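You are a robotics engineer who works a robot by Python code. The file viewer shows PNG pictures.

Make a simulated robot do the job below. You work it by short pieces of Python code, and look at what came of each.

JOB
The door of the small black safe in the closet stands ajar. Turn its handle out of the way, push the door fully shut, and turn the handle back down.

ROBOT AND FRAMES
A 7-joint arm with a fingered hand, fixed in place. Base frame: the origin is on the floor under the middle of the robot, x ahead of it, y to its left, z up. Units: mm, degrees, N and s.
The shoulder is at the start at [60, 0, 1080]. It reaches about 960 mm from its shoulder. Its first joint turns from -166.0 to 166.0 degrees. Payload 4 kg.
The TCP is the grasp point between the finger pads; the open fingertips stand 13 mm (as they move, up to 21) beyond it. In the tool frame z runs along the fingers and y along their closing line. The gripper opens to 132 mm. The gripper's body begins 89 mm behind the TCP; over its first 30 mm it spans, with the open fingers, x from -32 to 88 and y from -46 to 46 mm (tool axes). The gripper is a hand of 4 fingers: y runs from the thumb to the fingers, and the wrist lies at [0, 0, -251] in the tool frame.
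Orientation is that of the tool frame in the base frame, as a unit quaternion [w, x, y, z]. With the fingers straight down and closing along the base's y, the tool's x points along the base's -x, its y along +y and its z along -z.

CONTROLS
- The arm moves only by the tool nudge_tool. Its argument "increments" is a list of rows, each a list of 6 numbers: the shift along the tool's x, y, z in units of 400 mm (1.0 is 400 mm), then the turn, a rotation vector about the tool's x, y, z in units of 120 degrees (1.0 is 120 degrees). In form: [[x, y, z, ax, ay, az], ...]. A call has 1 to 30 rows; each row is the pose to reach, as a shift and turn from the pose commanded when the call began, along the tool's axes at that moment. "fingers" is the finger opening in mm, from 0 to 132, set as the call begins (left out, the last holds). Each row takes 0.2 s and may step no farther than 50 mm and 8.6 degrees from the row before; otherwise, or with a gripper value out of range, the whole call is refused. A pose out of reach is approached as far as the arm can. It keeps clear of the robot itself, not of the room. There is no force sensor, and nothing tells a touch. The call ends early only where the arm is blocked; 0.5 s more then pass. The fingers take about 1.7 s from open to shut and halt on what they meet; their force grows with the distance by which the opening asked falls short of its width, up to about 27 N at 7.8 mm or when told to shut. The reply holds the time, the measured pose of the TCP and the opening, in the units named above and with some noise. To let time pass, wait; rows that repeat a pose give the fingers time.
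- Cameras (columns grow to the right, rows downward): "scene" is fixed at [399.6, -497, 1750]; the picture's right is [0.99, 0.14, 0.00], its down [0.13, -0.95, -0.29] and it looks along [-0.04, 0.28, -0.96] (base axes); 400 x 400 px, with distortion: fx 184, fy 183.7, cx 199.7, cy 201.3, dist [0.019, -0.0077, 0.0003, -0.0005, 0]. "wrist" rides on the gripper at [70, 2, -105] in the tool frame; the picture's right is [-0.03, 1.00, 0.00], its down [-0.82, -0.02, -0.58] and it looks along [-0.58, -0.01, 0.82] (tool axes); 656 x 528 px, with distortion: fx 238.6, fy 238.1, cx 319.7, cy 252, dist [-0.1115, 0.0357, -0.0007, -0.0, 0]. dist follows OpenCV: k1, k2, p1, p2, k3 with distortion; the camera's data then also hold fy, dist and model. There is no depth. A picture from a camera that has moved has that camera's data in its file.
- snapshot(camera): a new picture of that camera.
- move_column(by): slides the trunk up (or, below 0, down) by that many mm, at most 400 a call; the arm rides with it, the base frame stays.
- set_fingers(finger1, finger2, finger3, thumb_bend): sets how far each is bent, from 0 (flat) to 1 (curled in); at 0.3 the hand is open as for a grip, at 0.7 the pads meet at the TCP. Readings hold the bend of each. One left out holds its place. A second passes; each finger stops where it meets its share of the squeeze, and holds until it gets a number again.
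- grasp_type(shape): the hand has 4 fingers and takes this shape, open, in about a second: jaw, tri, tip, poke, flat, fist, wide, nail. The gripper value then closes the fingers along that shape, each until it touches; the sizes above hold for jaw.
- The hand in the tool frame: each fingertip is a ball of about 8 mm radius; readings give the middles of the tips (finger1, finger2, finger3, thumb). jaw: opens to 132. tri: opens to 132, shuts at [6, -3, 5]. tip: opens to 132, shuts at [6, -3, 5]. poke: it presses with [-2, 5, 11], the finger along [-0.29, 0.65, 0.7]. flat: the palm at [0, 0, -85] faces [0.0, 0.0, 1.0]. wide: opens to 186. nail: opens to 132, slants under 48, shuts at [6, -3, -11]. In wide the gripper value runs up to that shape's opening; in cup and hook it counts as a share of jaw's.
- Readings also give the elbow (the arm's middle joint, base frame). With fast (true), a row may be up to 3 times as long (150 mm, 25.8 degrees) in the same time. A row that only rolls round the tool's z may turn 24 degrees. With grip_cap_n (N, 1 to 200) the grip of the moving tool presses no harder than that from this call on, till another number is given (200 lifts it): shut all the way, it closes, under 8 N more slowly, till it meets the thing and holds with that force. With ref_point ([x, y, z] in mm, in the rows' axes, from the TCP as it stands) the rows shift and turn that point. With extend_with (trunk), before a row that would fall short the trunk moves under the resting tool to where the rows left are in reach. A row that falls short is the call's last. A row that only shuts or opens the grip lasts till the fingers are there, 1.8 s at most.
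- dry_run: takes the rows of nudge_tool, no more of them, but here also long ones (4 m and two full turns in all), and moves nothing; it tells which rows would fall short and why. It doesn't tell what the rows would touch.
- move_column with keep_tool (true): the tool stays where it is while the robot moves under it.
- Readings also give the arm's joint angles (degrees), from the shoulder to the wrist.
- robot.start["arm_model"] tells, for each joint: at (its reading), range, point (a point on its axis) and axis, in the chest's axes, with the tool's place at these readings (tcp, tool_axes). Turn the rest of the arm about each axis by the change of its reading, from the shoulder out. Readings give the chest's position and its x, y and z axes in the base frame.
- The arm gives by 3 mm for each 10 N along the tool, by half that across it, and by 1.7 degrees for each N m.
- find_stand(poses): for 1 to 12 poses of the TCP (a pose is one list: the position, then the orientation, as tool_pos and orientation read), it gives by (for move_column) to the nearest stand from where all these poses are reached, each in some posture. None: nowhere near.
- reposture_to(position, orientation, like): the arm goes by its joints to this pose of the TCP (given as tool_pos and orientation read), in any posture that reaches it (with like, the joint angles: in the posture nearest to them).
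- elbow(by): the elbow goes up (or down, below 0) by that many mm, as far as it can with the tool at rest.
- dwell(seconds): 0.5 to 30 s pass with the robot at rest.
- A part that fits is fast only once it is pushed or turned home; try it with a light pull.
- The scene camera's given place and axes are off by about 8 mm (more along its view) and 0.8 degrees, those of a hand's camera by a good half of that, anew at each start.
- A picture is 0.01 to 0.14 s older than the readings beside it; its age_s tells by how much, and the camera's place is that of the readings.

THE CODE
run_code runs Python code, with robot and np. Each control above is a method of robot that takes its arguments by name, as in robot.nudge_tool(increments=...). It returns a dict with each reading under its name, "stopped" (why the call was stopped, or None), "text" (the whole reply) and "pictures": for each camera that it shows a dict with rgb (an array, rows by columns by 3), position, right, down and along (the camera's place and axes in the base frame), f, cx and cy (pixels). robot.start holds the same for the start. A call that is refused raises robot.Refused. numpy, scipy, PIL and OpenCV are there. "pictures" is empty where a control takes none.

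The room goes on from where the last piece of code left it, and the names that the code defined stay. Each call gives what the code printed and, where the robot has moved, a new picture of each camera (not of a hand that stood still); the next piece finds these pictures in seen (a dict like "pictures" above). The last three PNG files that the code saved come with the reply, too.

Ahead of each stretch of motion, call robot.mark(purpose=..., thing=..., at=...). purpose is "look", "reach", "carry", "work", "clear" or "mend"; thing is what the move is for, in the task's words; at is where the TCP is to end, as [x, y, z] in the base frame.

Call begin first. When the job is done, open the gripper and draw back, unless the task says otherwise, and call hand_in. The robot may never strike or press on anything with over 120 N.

Request:
begin()

```text
The code runs in /workdir/runs/start0.
clock: 0.0
tool_pos: [148.4, -414.5, 1260.0]
orientation: [0.0, 0.001, 1.0, 0.0]
gripper_width: 132.1
shape: jaw
bend: [0.3, 0.3, 0.3, 0.3]
fingertips: [[18.3, 74.0, 5.3], [-17.7, 74.6, 5.1], [-18.4, -74.5, 5.6], [18.8, -73.7, 4.9]]
joint angles: [85.9, 9.8, 9.9, 74.0, -1.7, 96.3, -166.3]
elbow: [71.9, -97.0, 1439.8]
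trunk travel left (down, up): [-525.0, 65.0]
chest position: [0.5, 0.0, 1078.9]
chest axes: [[1.0, 0.0001, -0.0001], [-0.0001, 1.0, 0.0], [0.0001, 0.0, 1.0]]
at 0 s; pictures: scene, wrist
```

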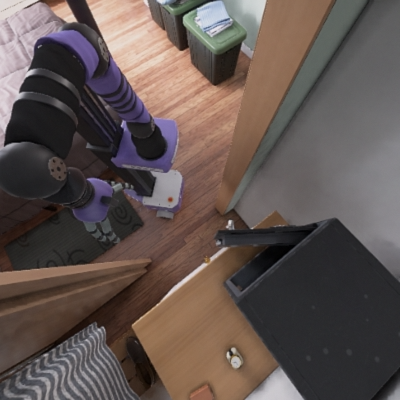

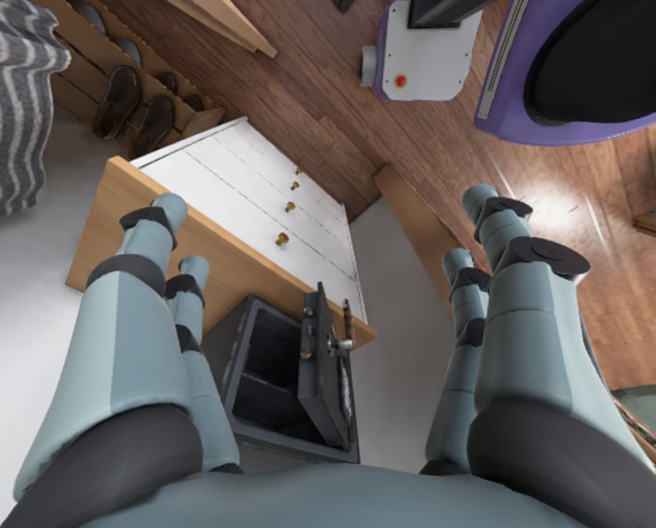

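```python
import numpy as np, cv2
from PIL import Image
s=robot.start
for k,v in s.items():
    if k not in('pictures','text'): print(k,v)
for c,p in s['pictures'].items():
    print(c,{k:(v if k!='rgb' else v.shape) for k,v in p.items()})
def crop(p,box,sc,name):
    im=Image.fromarray(np.asarray(p['rgb']).astype(np.uint8)).crop(box)
    im=im.resize((im.width*sc,im.height*sc),Image.BICUBIC); im.save(name)
crop(s['pictures']['scene'],(180,180,400,400),5,'a.png')
crop(s['pictures']['wrist'],(200,250,400,480),5,'b.png')
```

```text
stopped None
clock 0.0
tool_pos [148.4, -414.5, 1260.0]
orientation [0.0, 0.001, 1.0, 0.0]
gripper_width 132.1
shape jaw
bend [0.3, 0.3, 0.3, 0.3]
fingertips [[18.3, 74.0, 5.3], [-17.7, 74.6, 5.1], [-18.4, -74.5, 5.6], [18.8, -73.7, 4.9]]
joint angles [85.9, 9.8, 9.9, 74.0, -1.7, 96.3, -166.3]
elbow [71.9, -97.0, 1439.8]
trunk travel left (down, up) [-525.0, 65.0]
chest position [0.5, 0.0, 1078.9]
chest axes [[1.0, 0.0001, -0.0001], [-0.0001, 1.0, 0.0], [0.0001, 0.0, 1.0]]
arm_model {'at': [85.92, 9.76, 9.9, 74.03, -1.67, 96.34, -166.33], 'range': [[-164.0, 164.0], [-84.0, 118.0], [-147.0, 147.0], [2.0, 147.0], [-164.0, 164.0], [-115.0, 115.0], [-172.0, 172.0]], 'point': [[59.9, 0.0, -165.4], [59.9, 0.0, 0.2], [61.2, -18.7, 109.5], [73.4, -98.3, 358.2], [96.1, -196.7, 407.2], [148.8, -413.7, 432.0], [148.8, -413.7, 362.0]], 'axis': [[0.0001, 0.0, -1.0], [0.9975, 0.0711, 0.0001], [0.012, -0.1691, 0.9855], [0.9706, 0.2391, 0.0292], [0.2346, -0.9658, 0.1106], [0.9717, 0.2361, 0.0002], [0.0002, -0.0001, -1.0]], 'slides': [False, False, False, False, False, False, False], 'tcp': [148.9, -413.7, 180.7], 'tool_axes': [[-1.0, 0.0002, -0.0002], [0.0002, 1.0, -0.0001], [0.0002, -0.0001, -1.0]]}
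scene {'position': array([ 399.6, -497. , 1750. ]), 'right': array([0.9901, 0.1402, 0.    ]), 'down': array([ 0.1344, -0.9486, -0.2866]), 'along': array([-0.0402,  0.2838, -0.958 ]), 'f': 184.0, 'cx': 199.7, 'cy': 201.3, 'fy': 183.7, 'dist': array([ 0.019 , -0.0077,  0.0003, -0.0005,  0.    ]), 'model': 'radial', 'age_s': 0.086, 'rgb': (400, 400, 3)}
wrist {'position': array([  78.7, -411.9, 1365.8]), 'right': array([ 2.550e-02,  9.997e-01, -9.000e-04]), 'down': array([ 0.8166, -0.0203,  0.5768]), 'along': array([ 0.5767, -0.0154, -0.8169]), 'f': 238.6, 'cx': 319.7, 'cy': 252.0, 'fy': 238.1, 'dist': array([-0.1115,  0.0357, -0.0007, -0.    ,  0.    ]), 'model': 'radial', 'age_s': 0.072, 'rgb': (528, 656, 3)}
at 0 s; pictures: a.png, b.png
```

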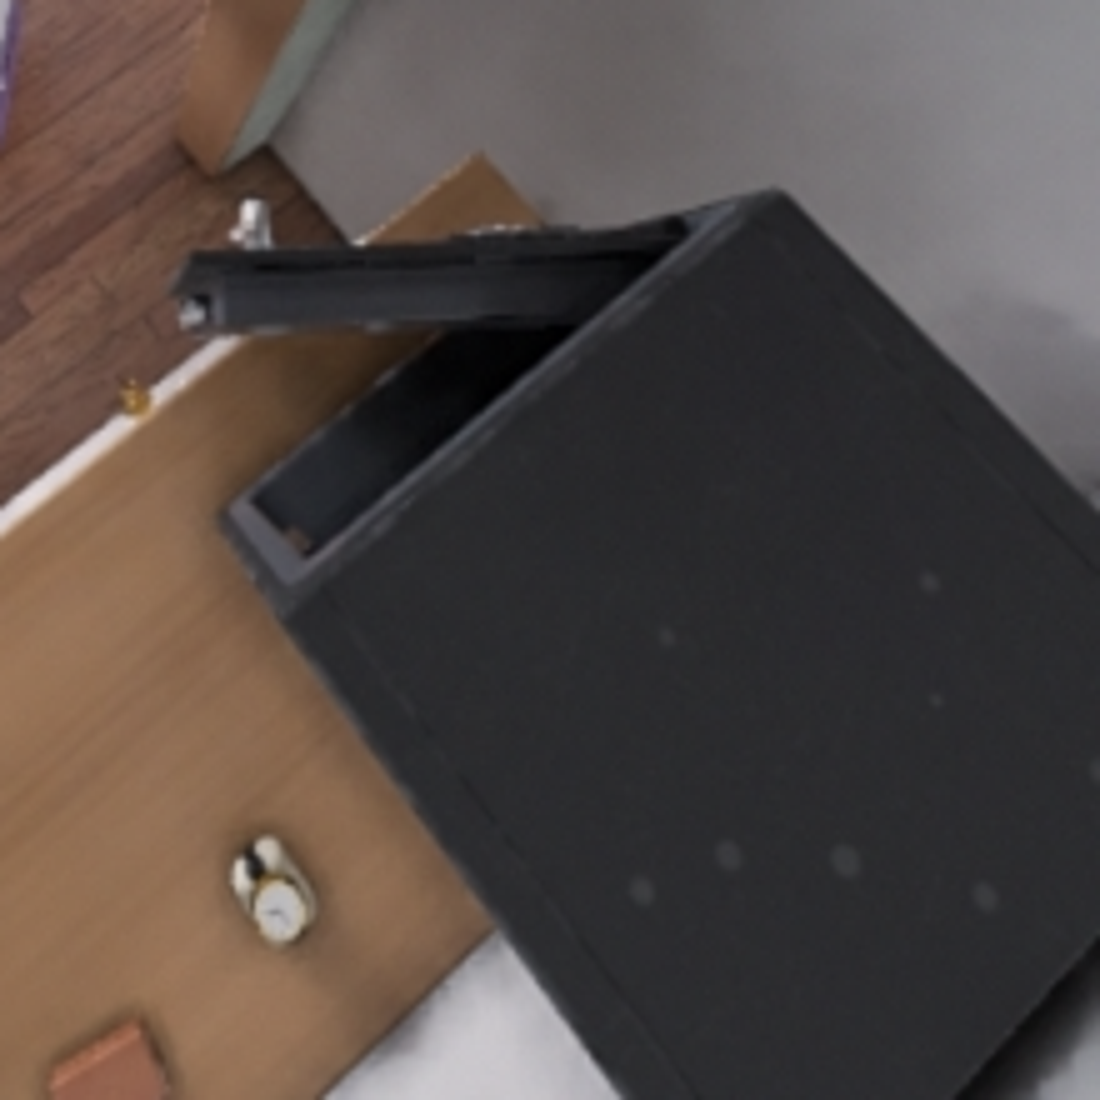

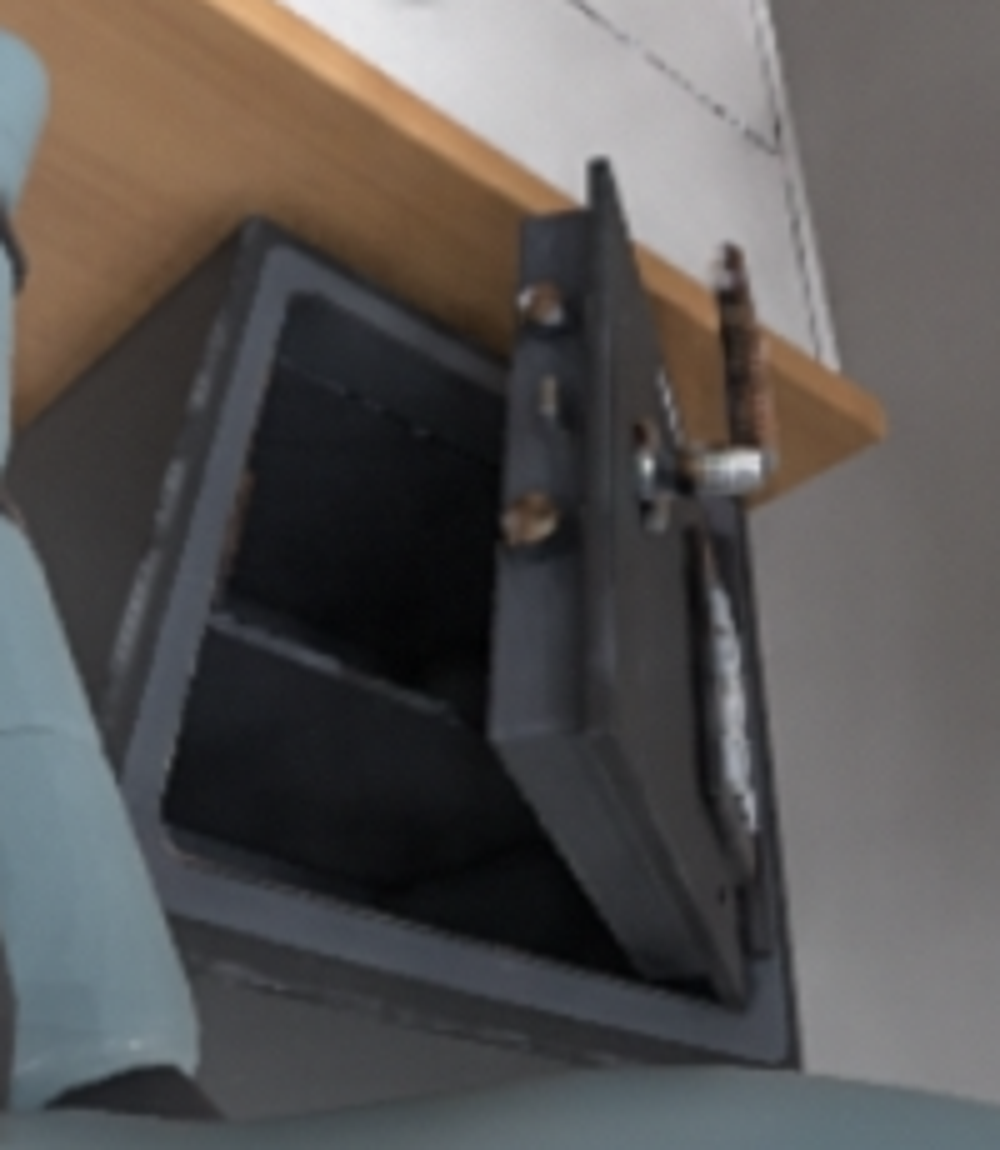

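```python
from scipy.spatial.transform import Rotation as R
def K(p): return np.array([[p['f'],0,p['cx']],[0,p['fy'],p['cy']],[0,0,1.]])
def ray(p,uv):
    x=cv2.undistortPointsIter(np.array([[uv]],float),K(p),np.array(p['dist'],float),None,None,(3,100,1e-9))[0,0]
    d=x[0]*np.array(p['right'])+x[1]*np.array(p['down'])+np.array(p['along'])
    return np.array(p['position'],float),d/np.linalg.norm(d)
def proj(p,X):
    X=np.atleast_2d(np.array(X,float))-p['position']
    c=np.stack([X@p['right'],X@p['down'],X@p['along']],1)
    return cv2.projectPoints(c,np.zeros(3),np.zeros(3),K(p),np.array(p['dist'],float))[0][:,0]
def tri(*obs):
    A=np.zeros((3,3));b=np.zeros(3);rs=[]
    for p,uv in obs:
        o,d=ray(p,uv);M=np.eye(3)-np.outer(d,d);A+=M;b+=M@o;rs.append((o,M))
    X=np.linalg.solve(A,b)
    return X.round(1),[round(float(np.linalg.norm(M@(X-o))),1) for o,M in rs]
def cp(o,sc,uv): return (o[0]+(uv[0]+.5)/sc-.5,o[1]+(uv[1]+.5)/sc-.5)
def atz(p,uv,z):
    o,d=ray(p,uv);return (o+d*(z-o[2])/d[2]).round(1)
S0=s['pictures']['scene'];W0=s['pictures']['wrist']
for n,a,b in [('safe top hinge',(778,190),(800,1068)),('safe bot left',(220,515),(255,218)),('door top free',(190,255),(610,735)),('door bot free',(172,292),(600,158)),('hub end',(253,203),(765,470)),('dresser corner',(480,153),(885,425)),('door top hinge',(682,217),(745,1005)),('inner top left',(305,555),(165,845)),('door inner top free',(222,335),(495,742))]:
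    print(n,tri((S0,cp((180,180),5,a)),(W0,cp((200,250),5,b))))
crop(S0,(0,0,400,400),3,'a.png')
crop(W0,(0,0,656,528),2,'b.png')
```

```text
safe top hinge (array([ 765. , -338.2, 1233.5]), [0.3, 0.3])
safe bot left (array([ 507.2, -591.3,  937.8]), [7.7, 7.7])
door top free (array([ 440.9, -418.9, 1216.1]), [0.4, 0.4])
door bot free (array([ 448.5, -418.4,  959.2]), [3.5, 3.5])
hub end (array([ 490.8, -358.2, 1095.4]), [0.1, 0.1])
dresser corner (array([ 720.3, -246.5,  915.6]), [3.2, 3.2])
door top hinge (array([ 718.5, -361.4, 1220.3]), [3.5, 3.5])
inner top left (array([ 516.7, -567.2, 1222.2]), [0.9, 0.9])
door inner top free (array([ 465.2, -457.6, 1207.6]), [3.2, 3.2])
at 0 s; pictures: a.png, b.png
```

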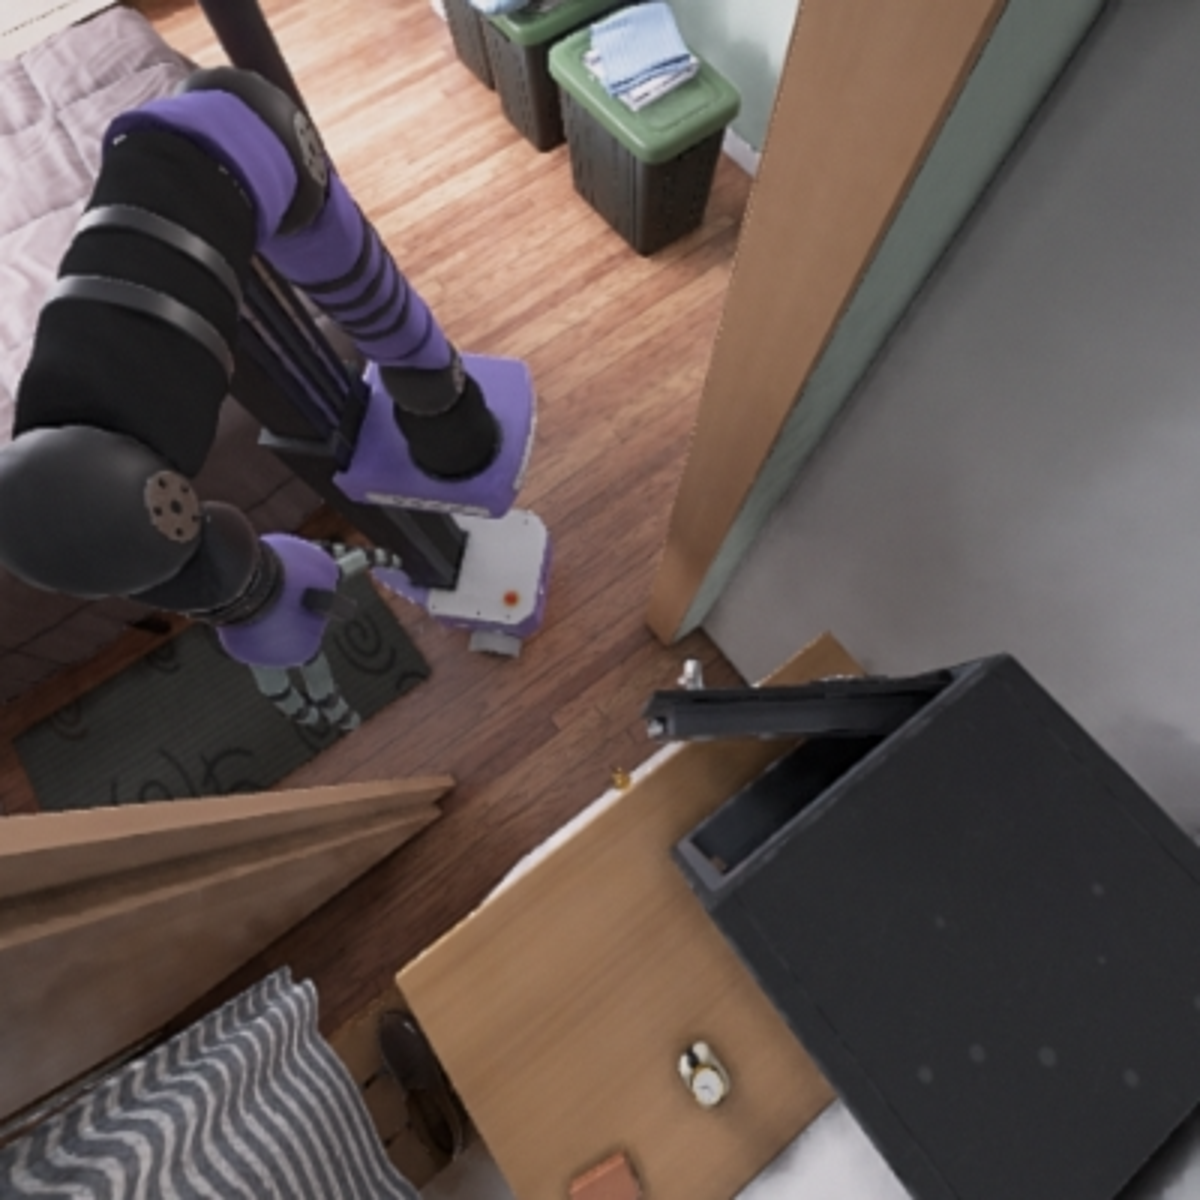

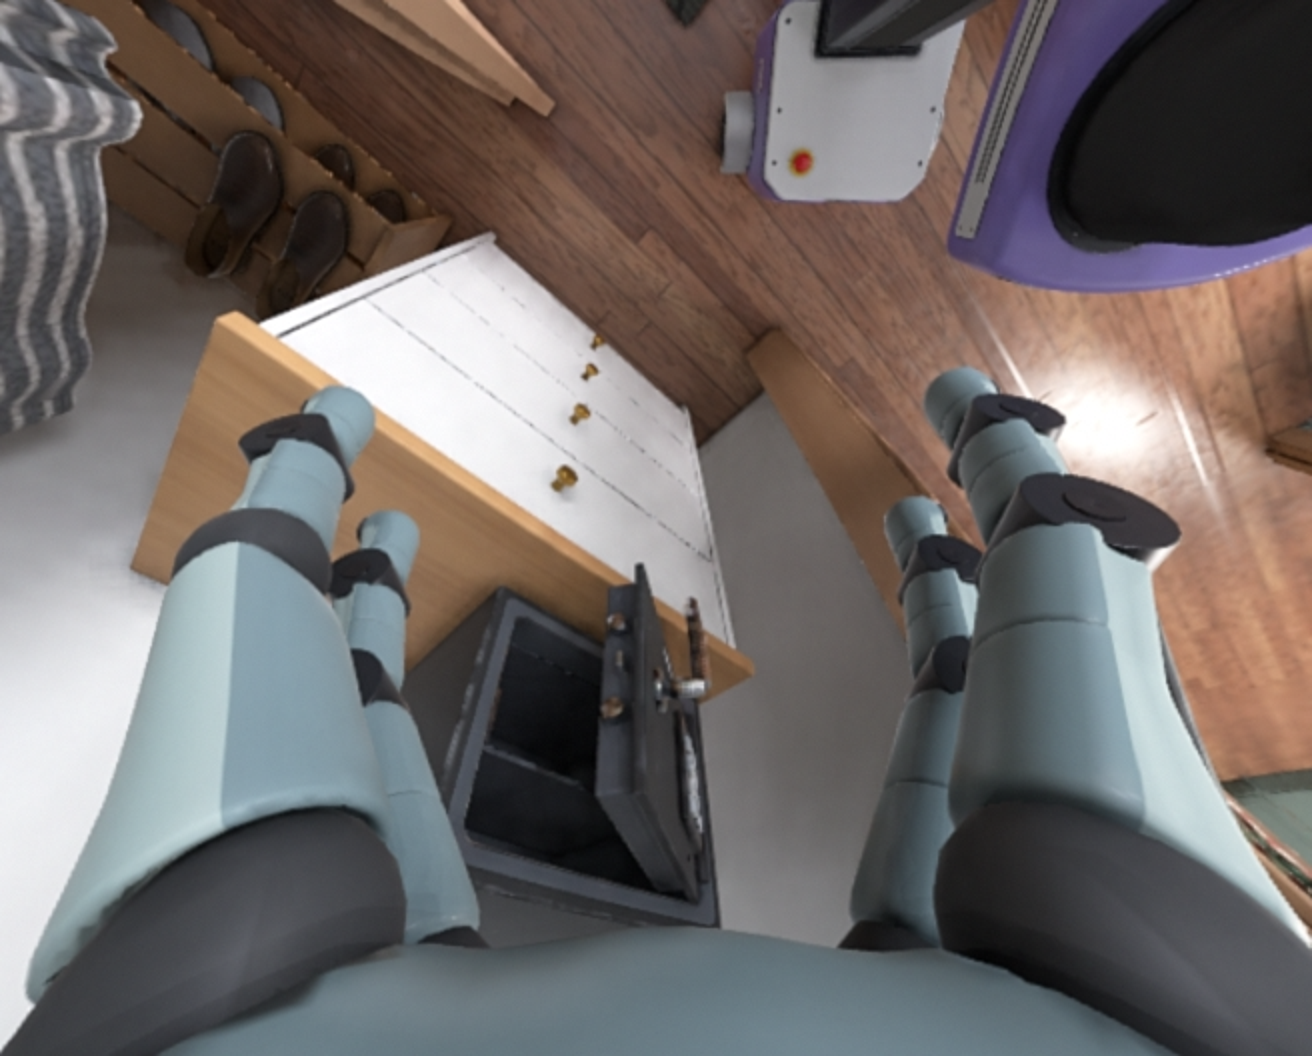

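```python
for n,uv in [('jambL a',(647,625)),('jambL b',(668,643)),('jambL c',(700,628)),('jambR a',(453,781)),('jambR b',(441,812)),('jambR c',(449,775))]:
    print(n,atz(S0,cp((0,0),3,uv),0))
for n,uv in [('jambL a',(777,328)),('jambL b',(747,355)),('jambL c',(765,393)),('jambR a',(553,105)),('jambR b',(545,115)),('jambR c',(510,104))]:
    print(n,atz(W0,cp((0,0),2,uv),0))
print('dresser', tri((S0,cp((0,0),3,(397,975))),(W0,cp((0,0),2,(218,318)))))
print('knob', tri((S0,cp((0,0),3,(620,776))),(W0,cp((0,0),2,(565,476)))))
def avg(cam,n=6):
    ps=[robot.snapshot(camera=cam)['pictures'][cam] for i in range(n)]
    p=dict(ps[-1]);p['rgb']=np.mean([q['rgb'].astype(float) for q in ps],0)
    for k in('position','right','down','along'): p[k]=np.mean([q[k] for q in ps],0)
    return p
def crop(p,box,sc,name,g=1.0):
    a=(255*(np.asarray(p['rgb'],float)/255)**g).clip(0,255).astype(np.uint8)
    im=Image.fromarray(a).crop(box)
    im=im.resize((im.width*sc,im.height*sc),Image.LANCZOS); im.save(name)
S1=avg('scene');W1=avg('wrist')
crop(S1,(205,205,345,315),8,'a.png',0.6)
crop(W1,(285,275,375,465),7,'b.png',0.6)
```

```text
jambL a [487.8 -25.2   0. ]
jambL b [562.2 -75.5   0. ]
jambL c [660.4 -10.9   0. ]
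jambR a [ -34.5 -589.5    0. ]
jambR b [ -50.5 -679.8    0. ]
jambR c [ -50.2 -574.2    0. ]
jambL a [440.6 -34.4   0. ]
jambL b [ 518.2 -113.     0. ]
jambL c [636.8 -46.8   0. ]
jambR a [ -87.5 -608.7    0. ]
jambR b [ -69.2 -629.4    0. ]
jambR c [ -93.7 -707.7    0. ]
dresser (array([ 169.4, -787.2,  940.3]), [13.0, 13.0])
knob (array([ 429.1, -513.5,  802.7]), [12.6, 12.6])
at 0 s; pictures: a.png, b.png
```

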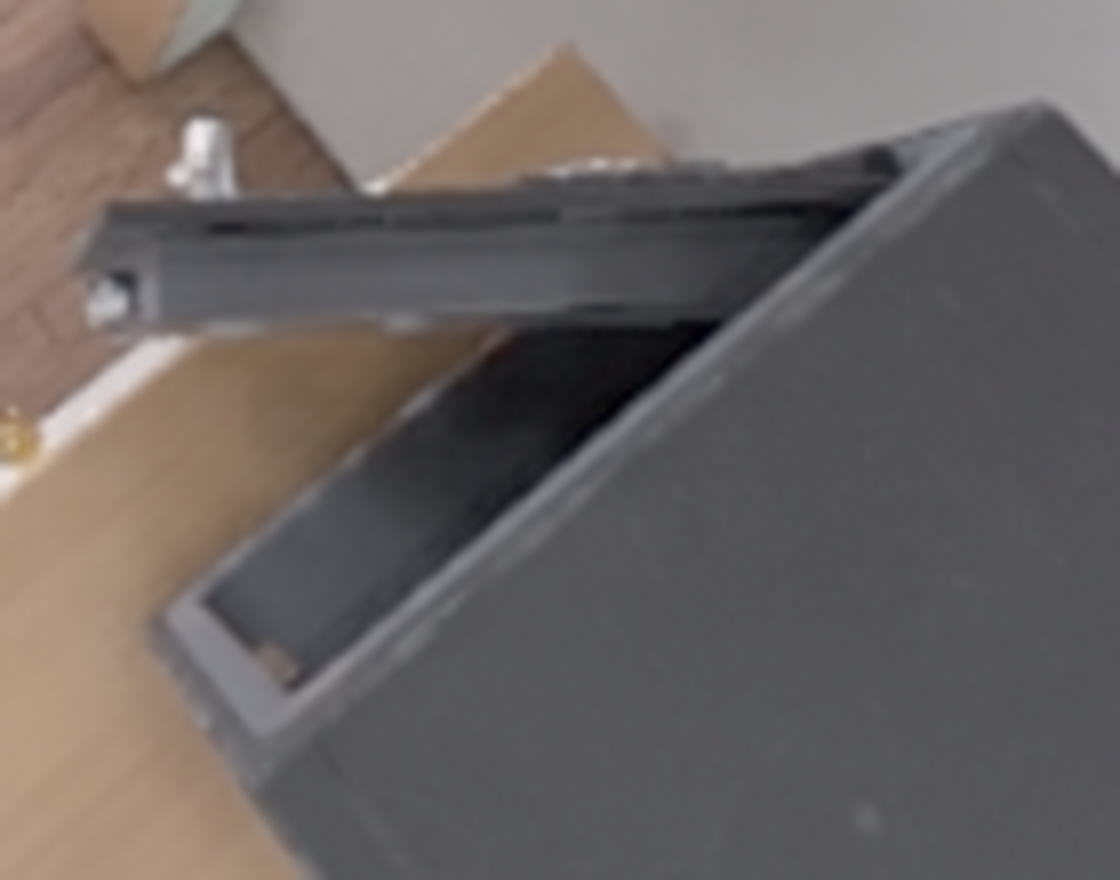

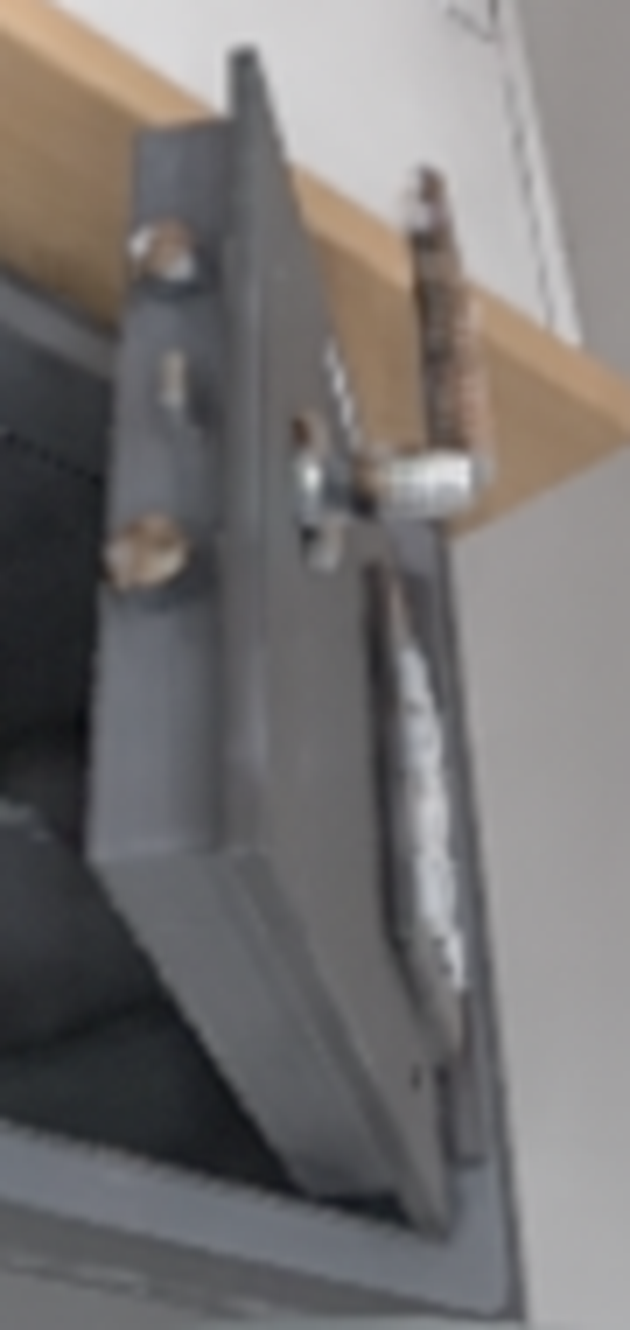

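```python
def az(p,uv):
    o,d=ray(p,uv);return o,d
def vert(pa,ua,pb,ub):
    o1,d1=ray(pa,ua);o2,d2=ray(pb,ub)
    t=np.linalg.solve(np.array([d1[:2],-d2[:2]]).T,(o2-o1)[:2])
    return (o1+t[0]*d1).round(),(o2+t[1]*d2).round()
for a in [(700,400),(750,190),(797,10)]:
    print('outer',vert(S0,cp((0,0),3,a),W0,cp((0,0),2,(925,485))))
for a in [(770,450),(900,200),(995,20)]:
    print('inner',vert(S0,cp((0,0),3,a),W0,cp((0,0),2,(880,590))))
am=s['arm_model']
AT=np.array(am['at']);PT=np.array(am['point']);AX=np.array(am['axis']);AX/=np.linalg.norm(AX,axis=1)[:,None];RG=np.array(am['range'])
T0=np.array(am['tool_axes']).T;P0=np.array(am['tcp'])
def fk(q,ch=(0.5,0,1078.9)):
    Rm=np.eye(3);t=np.zeros(3);pts=[];axs=[]
    for i in range(7):
        pts.append(Rm@PT[i]+t+ch);axs.append(Rm@AX[i])
        Ri=R.from_rotvec(AX[i]*np.radians(q[i]-AT[i])).as_matrix()
        t=Rm@(PT[i]-Ri@PT[i])+t;Rm=Rm@Ri
    return Rm@P0+t+ch,Rm@T0,np.array(pts),np.array(axs)
print(fk(AT)[2].round())
crop(S1,(180,0,400,260),4,'a.png',0.8)
crop(W1,(330,140,530,400),4,'b.png',0.8)
```

```text
outer (array([ 468.,   11., 1096.]), array([468.,  11., 779.]))
outer (array([ 461.,    3., 1389.]), array([461.,   3., 789.]))
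outer (array([ 461.,    4., 1508.]), array([461.,   4., 788.]))
inner (array([ 554.,  -91., 1149.]), array([554., -91., 910.]))
inner (array([ 552.,  -93., 1462.]), array([552., -93., 913.]))
inner (array([ 552.,  -93., 1558.]), array([552., -93., 912.]))
[[  60.    0.  914.]
 [  60.    0. 1079.]
 [  62.  -19. 1188.]
 [  74.  -98. 1437.]
 [  97. -197. 1486.]
 [ 149. -414. 1511.]
 [ 149. -414. 1441.]]
at 0 s; pictures: a.png, b.png
```

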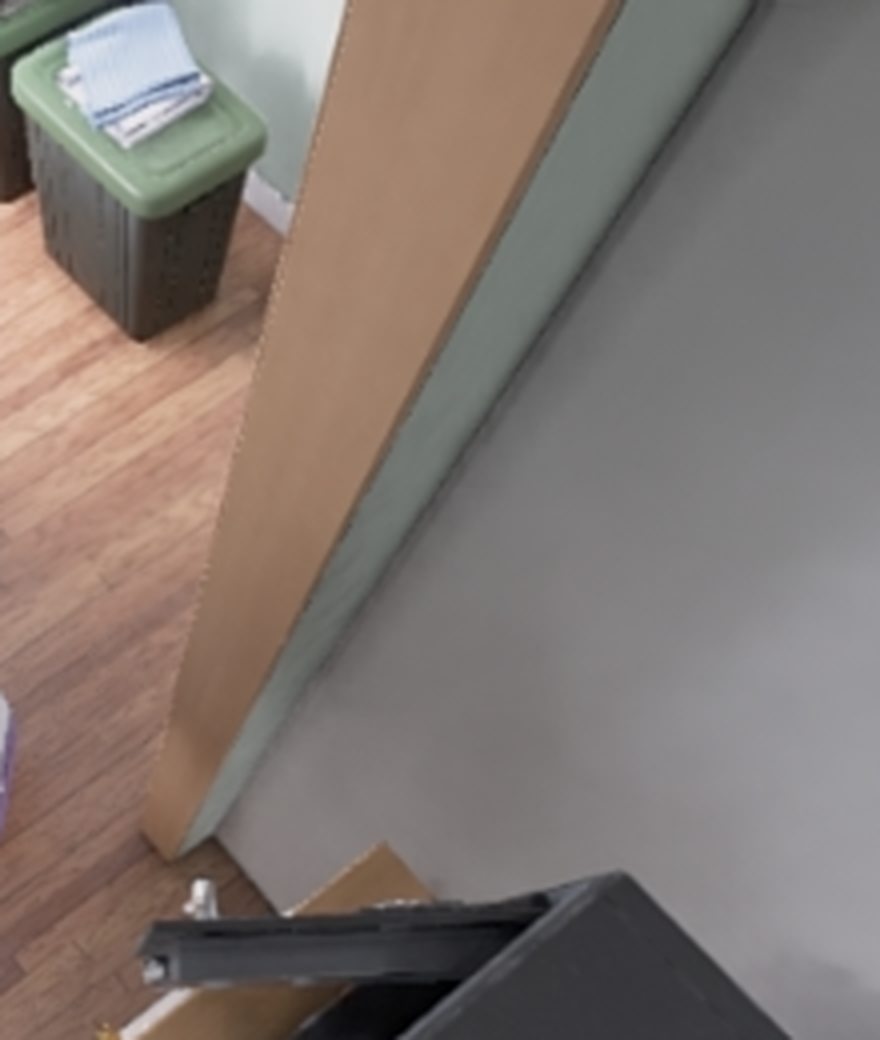

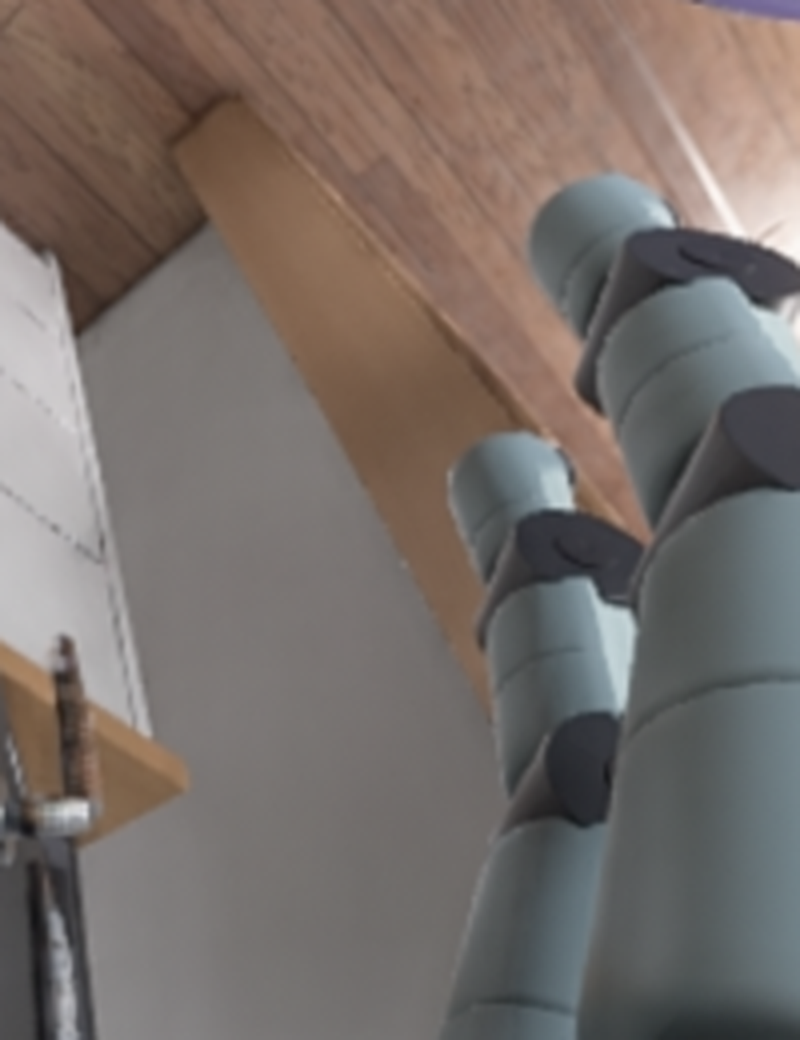

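```python
from scipy.spatial.transform import Slerp
def q2R(q): return R.from_quat([q[1],q[2],q[3],q[0]]).as_matrix()
def R2q(M):
    q=R.from_matrix(M).as_quat();return [q[3],q[0],q[1],q[2]]
def ori(azd,pitch=0,roll=0):
    a=np.radians(azd);p=np.radians(pitch)
    z=np.array([np.cos(a)*np.cos(p),np.sin(a)*np.cos(p),-np.sin(p)])
    x=np.array([0,0,1.])-z*z[2];x/=np.linalg.norm(x)
    return np.stack([x,np.cross(z,x),z],1)@R.from_rotvec([0,0,np.radians(roll)]).as_matrix()
def ik(q,P,M,ch=(0.5,0,1078.9)):
    q=np.array(q,float)
    for it in range(60):
        p,m,pts,axs=fk(q,ch)
        e=np.r_[(P-p)/300,R.from_matrix(M@m.T).as_rotvec()]
        if np.linalg.norm(e)<1e-5:break
        J=np.array([np.r_[np.cross(axs[i],p-pts[i])/300,axs[i]] for i in range(7)]).T
        q+=np.degrees(J.T@np.linalg.solve(J@J.T+1e-4*np.eye(6),e))
    return q
def rows(poses,cur):
    P,M=cur
    return [list(np.r_[M.T@(p-P)/400,np.degrees(R.from_matrix(M.T@m).as_rotvec())/120].round(6)) for p,m in poses]
def jamb(p):
    a=np.array([461,3.]);b=np.array([552,-93.]);t=np.clip((p[:2]-a)@(b-a)/((b-a)@(b-a)),0,1)
    return np.linalg.norm(p[:2]-a-t*(b-a))
cur=(np.array([148.6,-414.1,1260.]),q2R([0,0.0005,1,0]))
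print('lever tip',vert(S0,cp((180,180),5,(253,215)),W1,cp((285,275),7,(425,168))))
Mend=ori(-68,5);Pend=np.array([452,-283,1068.])
w0=cur[0]-251*cur[1][:,2];w1=Pend-251*Mend[:,2]
sl=Slerp([0,1],R.from_matrix([cur[1],Mend]))
path=[];q=AT.copy()
N=20
for i in range(1,N+1):
    t=i/N;m=sl(t).as_matrix();w=w0+(w1-w0)*t
    p=w+251*m[:,2];path.append((p,m));q=ik(q,p,m)
    print(i,p.round(),m[:,2].round(2),m[:,0].round(2),w.round(),round(jamb(w)),q.round())
print(robot.dry_run(increments=rows(path,cur))['text'])
```

```text
lever tip (array([ 495., -362., 1072.]), array([ 495., -362.,  970.]))
1 [ 148. -414. 1240.] [-0.04 -0.07 -1.  ] [-1.   -0.07  0.05] [ 159. -396. 1490.] 494 [  85.    7.   10.   82.   -5.   89. -169.]
2 [ 149. -415. 1221.] [-0.08 -0.15 -0.99] [-0.98 -0.14  0.1 ] [ 170. -378. 1469.] 473 [  84.    4.   11.   89.   -8.   81. -171.]
3 [ 151. -416. 1205.] [-0.12 -0.22 -0.97] [-0.96 -0.21  0.16] [ 180. -360. 1448.] 453 [  83.    1.   12.   95.  -11.   74. -172.]
4 [ 155. -417. 1190.] [-0.14 -0.3  -0.94] [-0.94 -0.27  0.23] [ 191. -342. 1427.] 433 [  82.   -1.   13.  101.  -15.   67. -173.]
5 [ 161. -418. 1177.] [-0.16 -0.38 -0.91] [-0.9  -0.32  0.29] [ 201. -323. 1406.] 413 [  81.   -2.   14.  106.  -19.   60. -172.]
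6 [ 169. -419. 1165.] [-0.17 -0.45 -0.88] [-0.86 -0.37  0.36] [ 212. -305. 1385.] 393 [  80.   -4.   16.  111.  -24.   54. -170.]
7 [ 179. -419. 1155.] [-0.17 -0.53 -0.83] [-0.81 -0.4   0.42] [ 222. -287. 1364.] 373 [  79.   -5.   17.  116.  -31.   48. -167.]
8 [ 190. -419. 1146.] [-0.17 -0.6  -0.78] [-0.76 -0.43  0.49] [ 232. -269. 1343.] 353 [  78.   -5.   20.  120.  -38.   44. -162.]
9 [ 204. -417. 1138.] [-0.16 -0.66 -0.73] [-0.7  -0.45  0.56] [ 243. -251. 1321.] 333 [  78.   -6.   22.  125.  -48.   40. -155.]
10 [ 219. -414. 1131.] [-0.14 -0.72 -0.68] [-0.63 -0.46  0.62] [ 253. -233. 1300.] 313 [  77.   -6.   26.  128.  -59.   38. -146.]
11 [ 237. -410. 1124.] [-0.11 -0.78 -0.62] [-0.57 -0.46  0.68] [ 264. -214. 1279.] 293 [  77.   -5.   29.  132.  -71.   38. -136.]
12 [ 256. -404. 1119.] [-0.07 -0.83 -0.56] [-0.5  -0.45  0.74] [ 274. -196. 1258.] 273 [  76.   -3.   32.  135.  -82.   40. -126.]
13 [ 276. -396. 1113.] [-0.03 -0.87 -0.49] [-0.43 -0.43  0.79] [ 285. -178. 1237.] 252 [  74.   -1.   35.  137.  -92.   44. -119.]
14 [ 298. -386. 1108.] [ 0.01 -0.9  -0.43] [-0.36 -0.41  0.84] [ 295. -160. 1216.] 232 [  71.    2.   38.  139. -100.   50. -113.]
15 [ 322. -375. 1103.] [ 0.06 -0.93 -0.37] [-0.29 -0.37  0.88] [ 306. -142. 1195.] 212 [  68.    5.   40.  141. -106.   57. -109.]
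16 [ 346. -361. 1097.] [ 0.12 -0.94 -0.31] [-0.22 -0.33  0.92] [ 316. -124. 1174.] 192 [  65.   10.   42.  142. -110.   65. -108.]
17 [ 372. -345. 1091.] [ 0.18 -0.95 -0.25] [-0.15 -0.27  0.95] [ 327. -106. 1153.] 173 [  61.   15.   43.  143. -114.   73. -107.]
18 [ 398. -326. 1084.] [ 0.24 -0.95 -0.19] [-0.08 -0.22  0.97] [ 337.  -87. 1132.] 153 [  56.   20.   43.  143. -117.   81. -108.]
19 [ 425. -306. 1077.] [ 0.31 -0.94 -0.14] [-0.02 -0.15  0.99] [ 348.  -69. 1111.] 134 [  51.   26.   43.  143. -120.   88. -110.]
20 [ 452. -283. 1068.] [ 0.37 -0.92 -0.09] [ 0.03 -0.08  1.  ] [ 358.  -51. 1090.] 116 [  46.   31.   42.  142. -123.   94. -112.]
every row is in reach
fingertips at the last pose, as now bent (base frame): [[386.0, -316.0, 1086.0], [385.0, -313.0, 1050.0], [522.0, -258.0, 1050.0], [523.0, -261.0, 1086.0]]
at 0 s; pictures: scene, wrist
```

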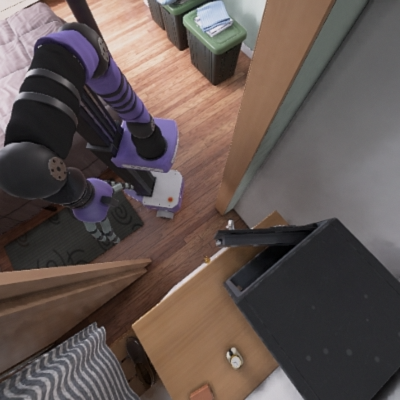

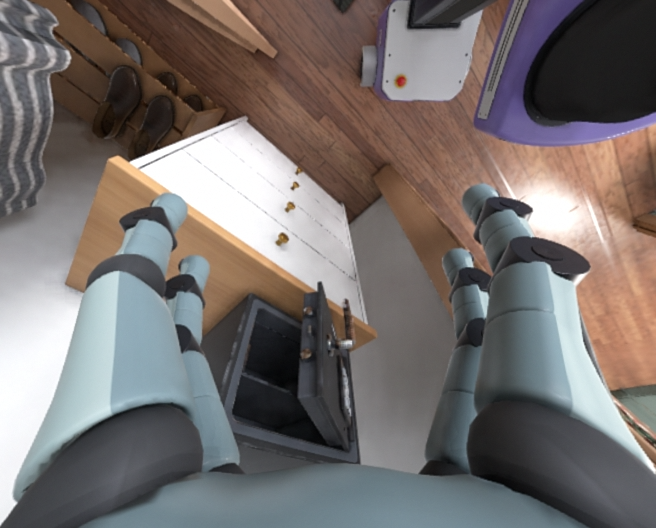

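```python
def ease(t,k=0.3): return t-k*np.sin(2*np.pi*t)/(2*np.pi)
N=22;path=[]
for i in range(1,N+1):
    t=float(np.clip(ease(i/N),0,1));m=sl(t).as_matrix();w=w0+(w1-w0)*t
    path.append((w+251*m[:,2],m))
rr=rows(path,cur)
print(robot.dry_run(increments=rr)['text'])
robot.mark(purpose='reach',thing='handle of the safe',at=Pend.tolist())
r=robot.nudge_tool(increments=rr,fingers=100)
print(r['text']);cur=path[-1]
```

```text
every row is in reach
fingertips at the last pose, as now bent (base frame): [[386.0, -316.0, 1086.0], [385.0, -313.0, 1050.0], [522.0, -258.0, 1050.0], [523.0, -261.0, 1086.0]]
clock: 4.8
tool_pos: [451.6, -282.1, 1069.5]
orientation: [0.379, 0.61, -0.412, 0.561]
gripper_width: 97.7
shape: jaw
bend: [0.4, 0.4, 0.4, 0.41]
fingertips: [[17.8, 58.2, 5.0], [-18.0, 58.3, 4.5], [-18.1, -57.9, 4.3], [17.9, -58.0, 4.6]]
joint angles: [45.0, 30.6, 40.4, 141.7, -123.0, 94.2, -111.9]
elbow: [229.7, -129.0, 1383.4]
joints allow a turn about the tool's z of: [300.0, -60.0]
trunk travel left (down, up): [-525.0, 65.0]
chest position: [0.4, -0.2, 1079.4]
chest axes: [[1.0, 0.0001, 0.0], [-0.0001, 1.0, 0.0002], [0.0, -0.0002, 1.0]]
at 5 s; pictures: scene, wrist
```

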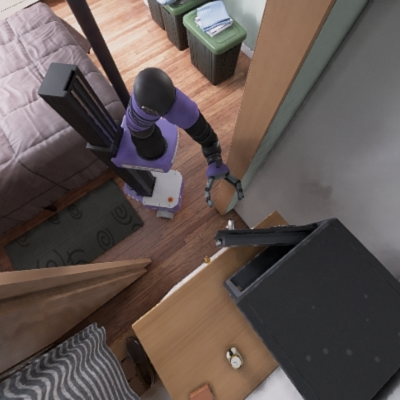

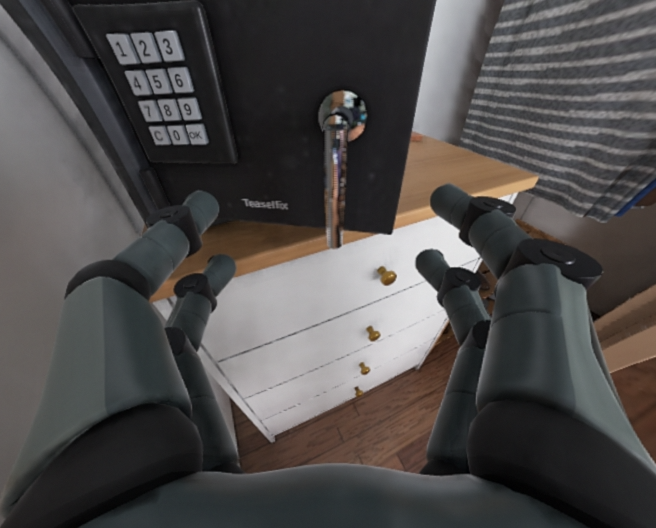

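```python
W2=avg('wrist');S2=avg('scene')
print({k:v for k,v in W2.items() if k!='rgb'})
crop(W2,(280,60,440,270),6,'a.png',0.65)
crop(W2,(0,0,460,290),3,'b.png',0.6)
crop(S2,(110,60,290,270),5,'c.png',0.8)
```

```text
{'position': array([ 413.3, -191.5, 1145.3]), 'right': array([-0.9282, -0.3712, -0.0241]), 'down': array([-0.2225,  0.606 , -0.7638]), 'along': array([ 0.298 , -0.7036, -0.6451]), 'f': 238.6, 'cx': 319.7, 'cy': 252.0, 'fy': 238.1, 'dist': array([-0.1115,  0.0357, -0.0007, -0.    ,  0.    ]), 'model': 'radial', 'age_s': 0.073}
at 5 s; pictures: a.png, b.png, c.png
```

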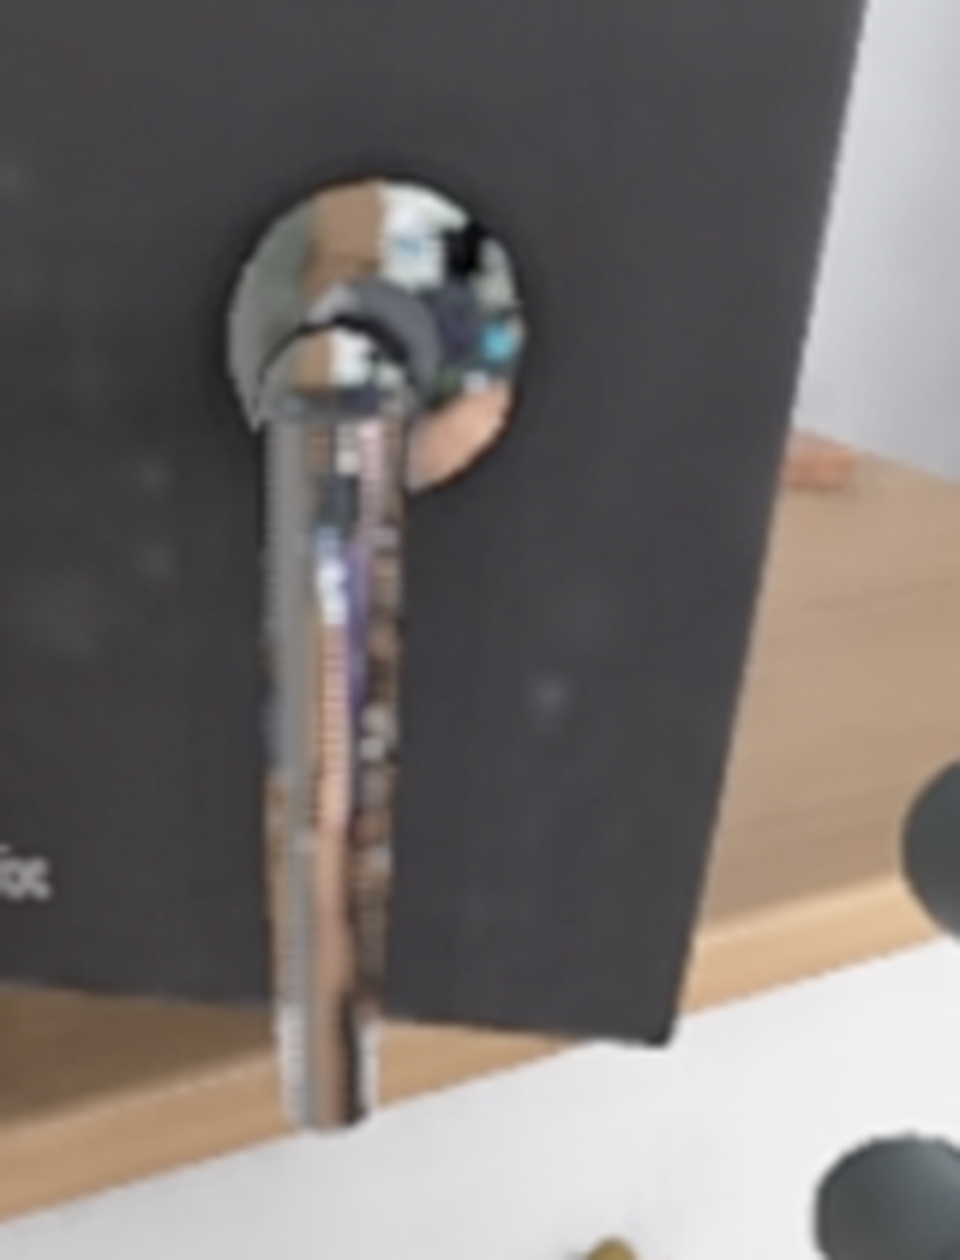

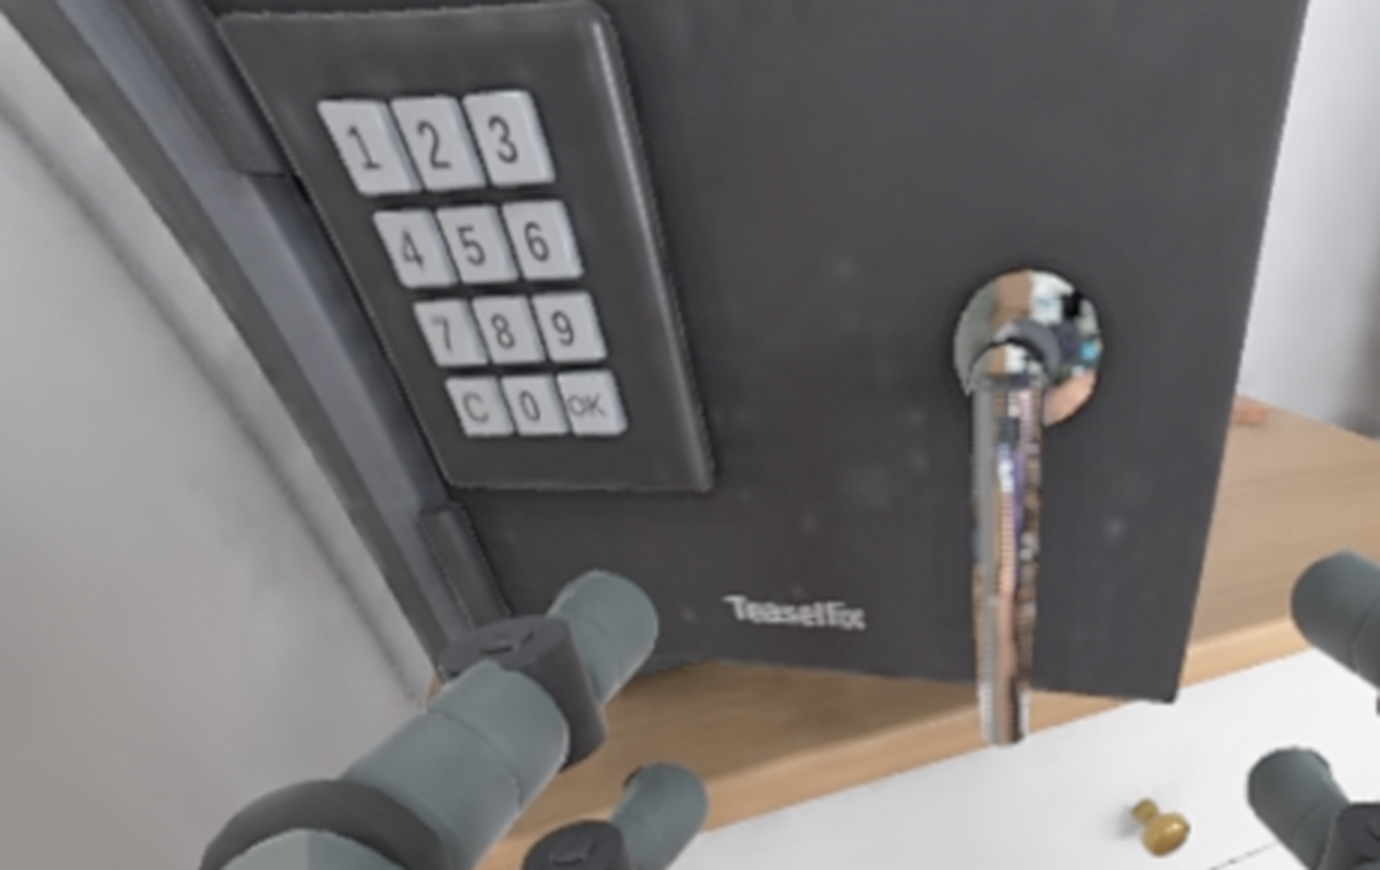

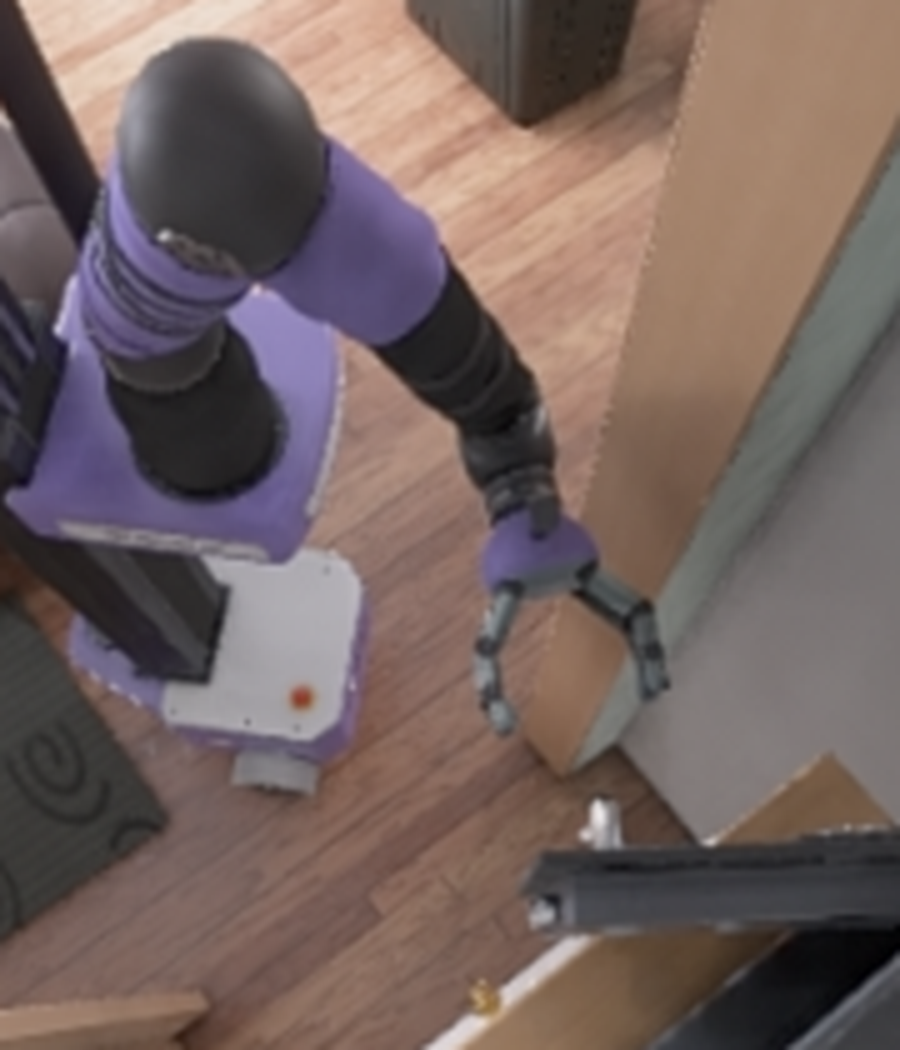

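```python
a=lambda uv:(W2,cp((280,60),6,uv)); b=lambda uv:(W1,cp((285,275),7,uv)); c=lambda uv:(W2,cp((0,0),3,uv)); sc=lambda uv:(S1,cp((205,205),8,uv))
print('lever top',tri(a((338,405)),b((462,482))))
print('lever tip',tri(a((328,1108)),b((425,180))))
print('rose',tri(a((378,335)),b((318,490))))
print('door bot corner',tri(a((670,1045)),b((254,48))), tri(a((670,1045)),b((254,48)),sc((80,255))))
print('dresser knob1',tri(c((1165,832)),(W0,cp((0,0),2,(567,475)))))
print('hinge upper knuckle bottom',tri(c((262,172)),b((455,1085))))
print('keypad top near',tri(c((595,8)),b((410,940))))
print('keypad bot near',tri(c((703,488)),b((385,565))))
def onplane(p,uv,P,n):
    o,d=ray(p,uv);return o+d*((P-o)@n)/(d@n)
# door direction from the bottom edge and the key rows (horizontal lines)
for u1,u2,z in [((700,660),(1172,701),958),((320,101),(527,91),1150),((465,436),(626,433),1050),((455,486),(700,490),1030),((225,18),(590,3),1180)]:
    p1=atz(*c(u1),z);p2=atz(*c(u2),z);print(p1,p2,np.degrees(np.arctan2(*(p1-p2)[1::-1])))
# scene: door top edge and the safe's front edge
for u1,u2,z in [((860,178),(110,208),1216),((700,322),(170,335),1208),((1035,103),(255,780),1233),((900,178),(290,690),1220)]:
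    p1=atz(*sc(u1),z);p2=atz(*sc(u2),z);print(p1,p2,np.degrees(np.arctan2(*(p1-p2)[1::-1])))
for u1,u2,z in [((445,1235),(268,855),1216),((510,1315),(0,1180),1228)]:
    p1=atz(*b(u1),z);p2=atz(*b(u2),z);print(p1,p2,np.degrees(np.arctan2(*(p1-p2)[1::-1])))
```

```text
lever top (array([ 471.3, -364.5, 1107.3]), [0.4, 0.4])
lever tip (array([ 470.9, -365.8,  999.2]), [0.8, 0.8])
rose (array([ 477.4, -402.8, 1107. ]), [1.4, 1.4])
door bot corner (array([ 422. , -418.7,  988.8]), [0.4, 0.4]) (array([ 433. , -416.2,  986.2]), [11.5, 7.2, 16.6])
dresser knob1 (array([ 414.5, -520.1,  820.6]), [2.0, 2.0])
hinge upper knuckle bottom (array([ 723.2, -363.1, 1166.9]), [10.5, 10.5])
keypad top near (array([ 581.5, -379.2, 1182.8]), [0.8, 0.8])
keypad bot near (array([ 583.6, -379.3, 1065.2]), [0.4, 0.4])
[ 650.2 -420.9  958. ] [ 425.3 -464.5  958. ] 10.971488607460296
[ 461.  -223.3 1150. ] [ 449.3 -225.5 1150. ] 10.6492196592449
[ 811.9 -454.5 1050. ] [ 713.9 -475.7 1050. ] 12.20650685355856
[ 806.4 -433.7 1030. ] [ 659.4 -460.2 1030. ] 10.21907440781891
[ 658. -343. 1180.] [ 563.7 -357.7 1180. ] 8.860269853893168
[ 709.9 -369.6 1216. ] [ 442.9 -418.8 1216. ] 10.440752391809703
[ 656.6 -428.1 1208. ] [ 469.8 -459.6 1208. ] 9.571712611368156
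[ 761.9 -337.7 1233. ] [ 506.2 -592.4 1233. ] 44.887743522334624
[ 721.7 -368.5 1220. ] [ 518.1 -567.  1220. ] 44.27333298199577
[ 736.9 -364.6 1216. ] [ 441.7 -416.7 1216. ] 10.009087030449892
[ 784.9 -341.3 1228. ] [ 626.1 -493.6 1228. ] 43.803058861312515
at 5 s; pictures: none, as the robot has not moved
```

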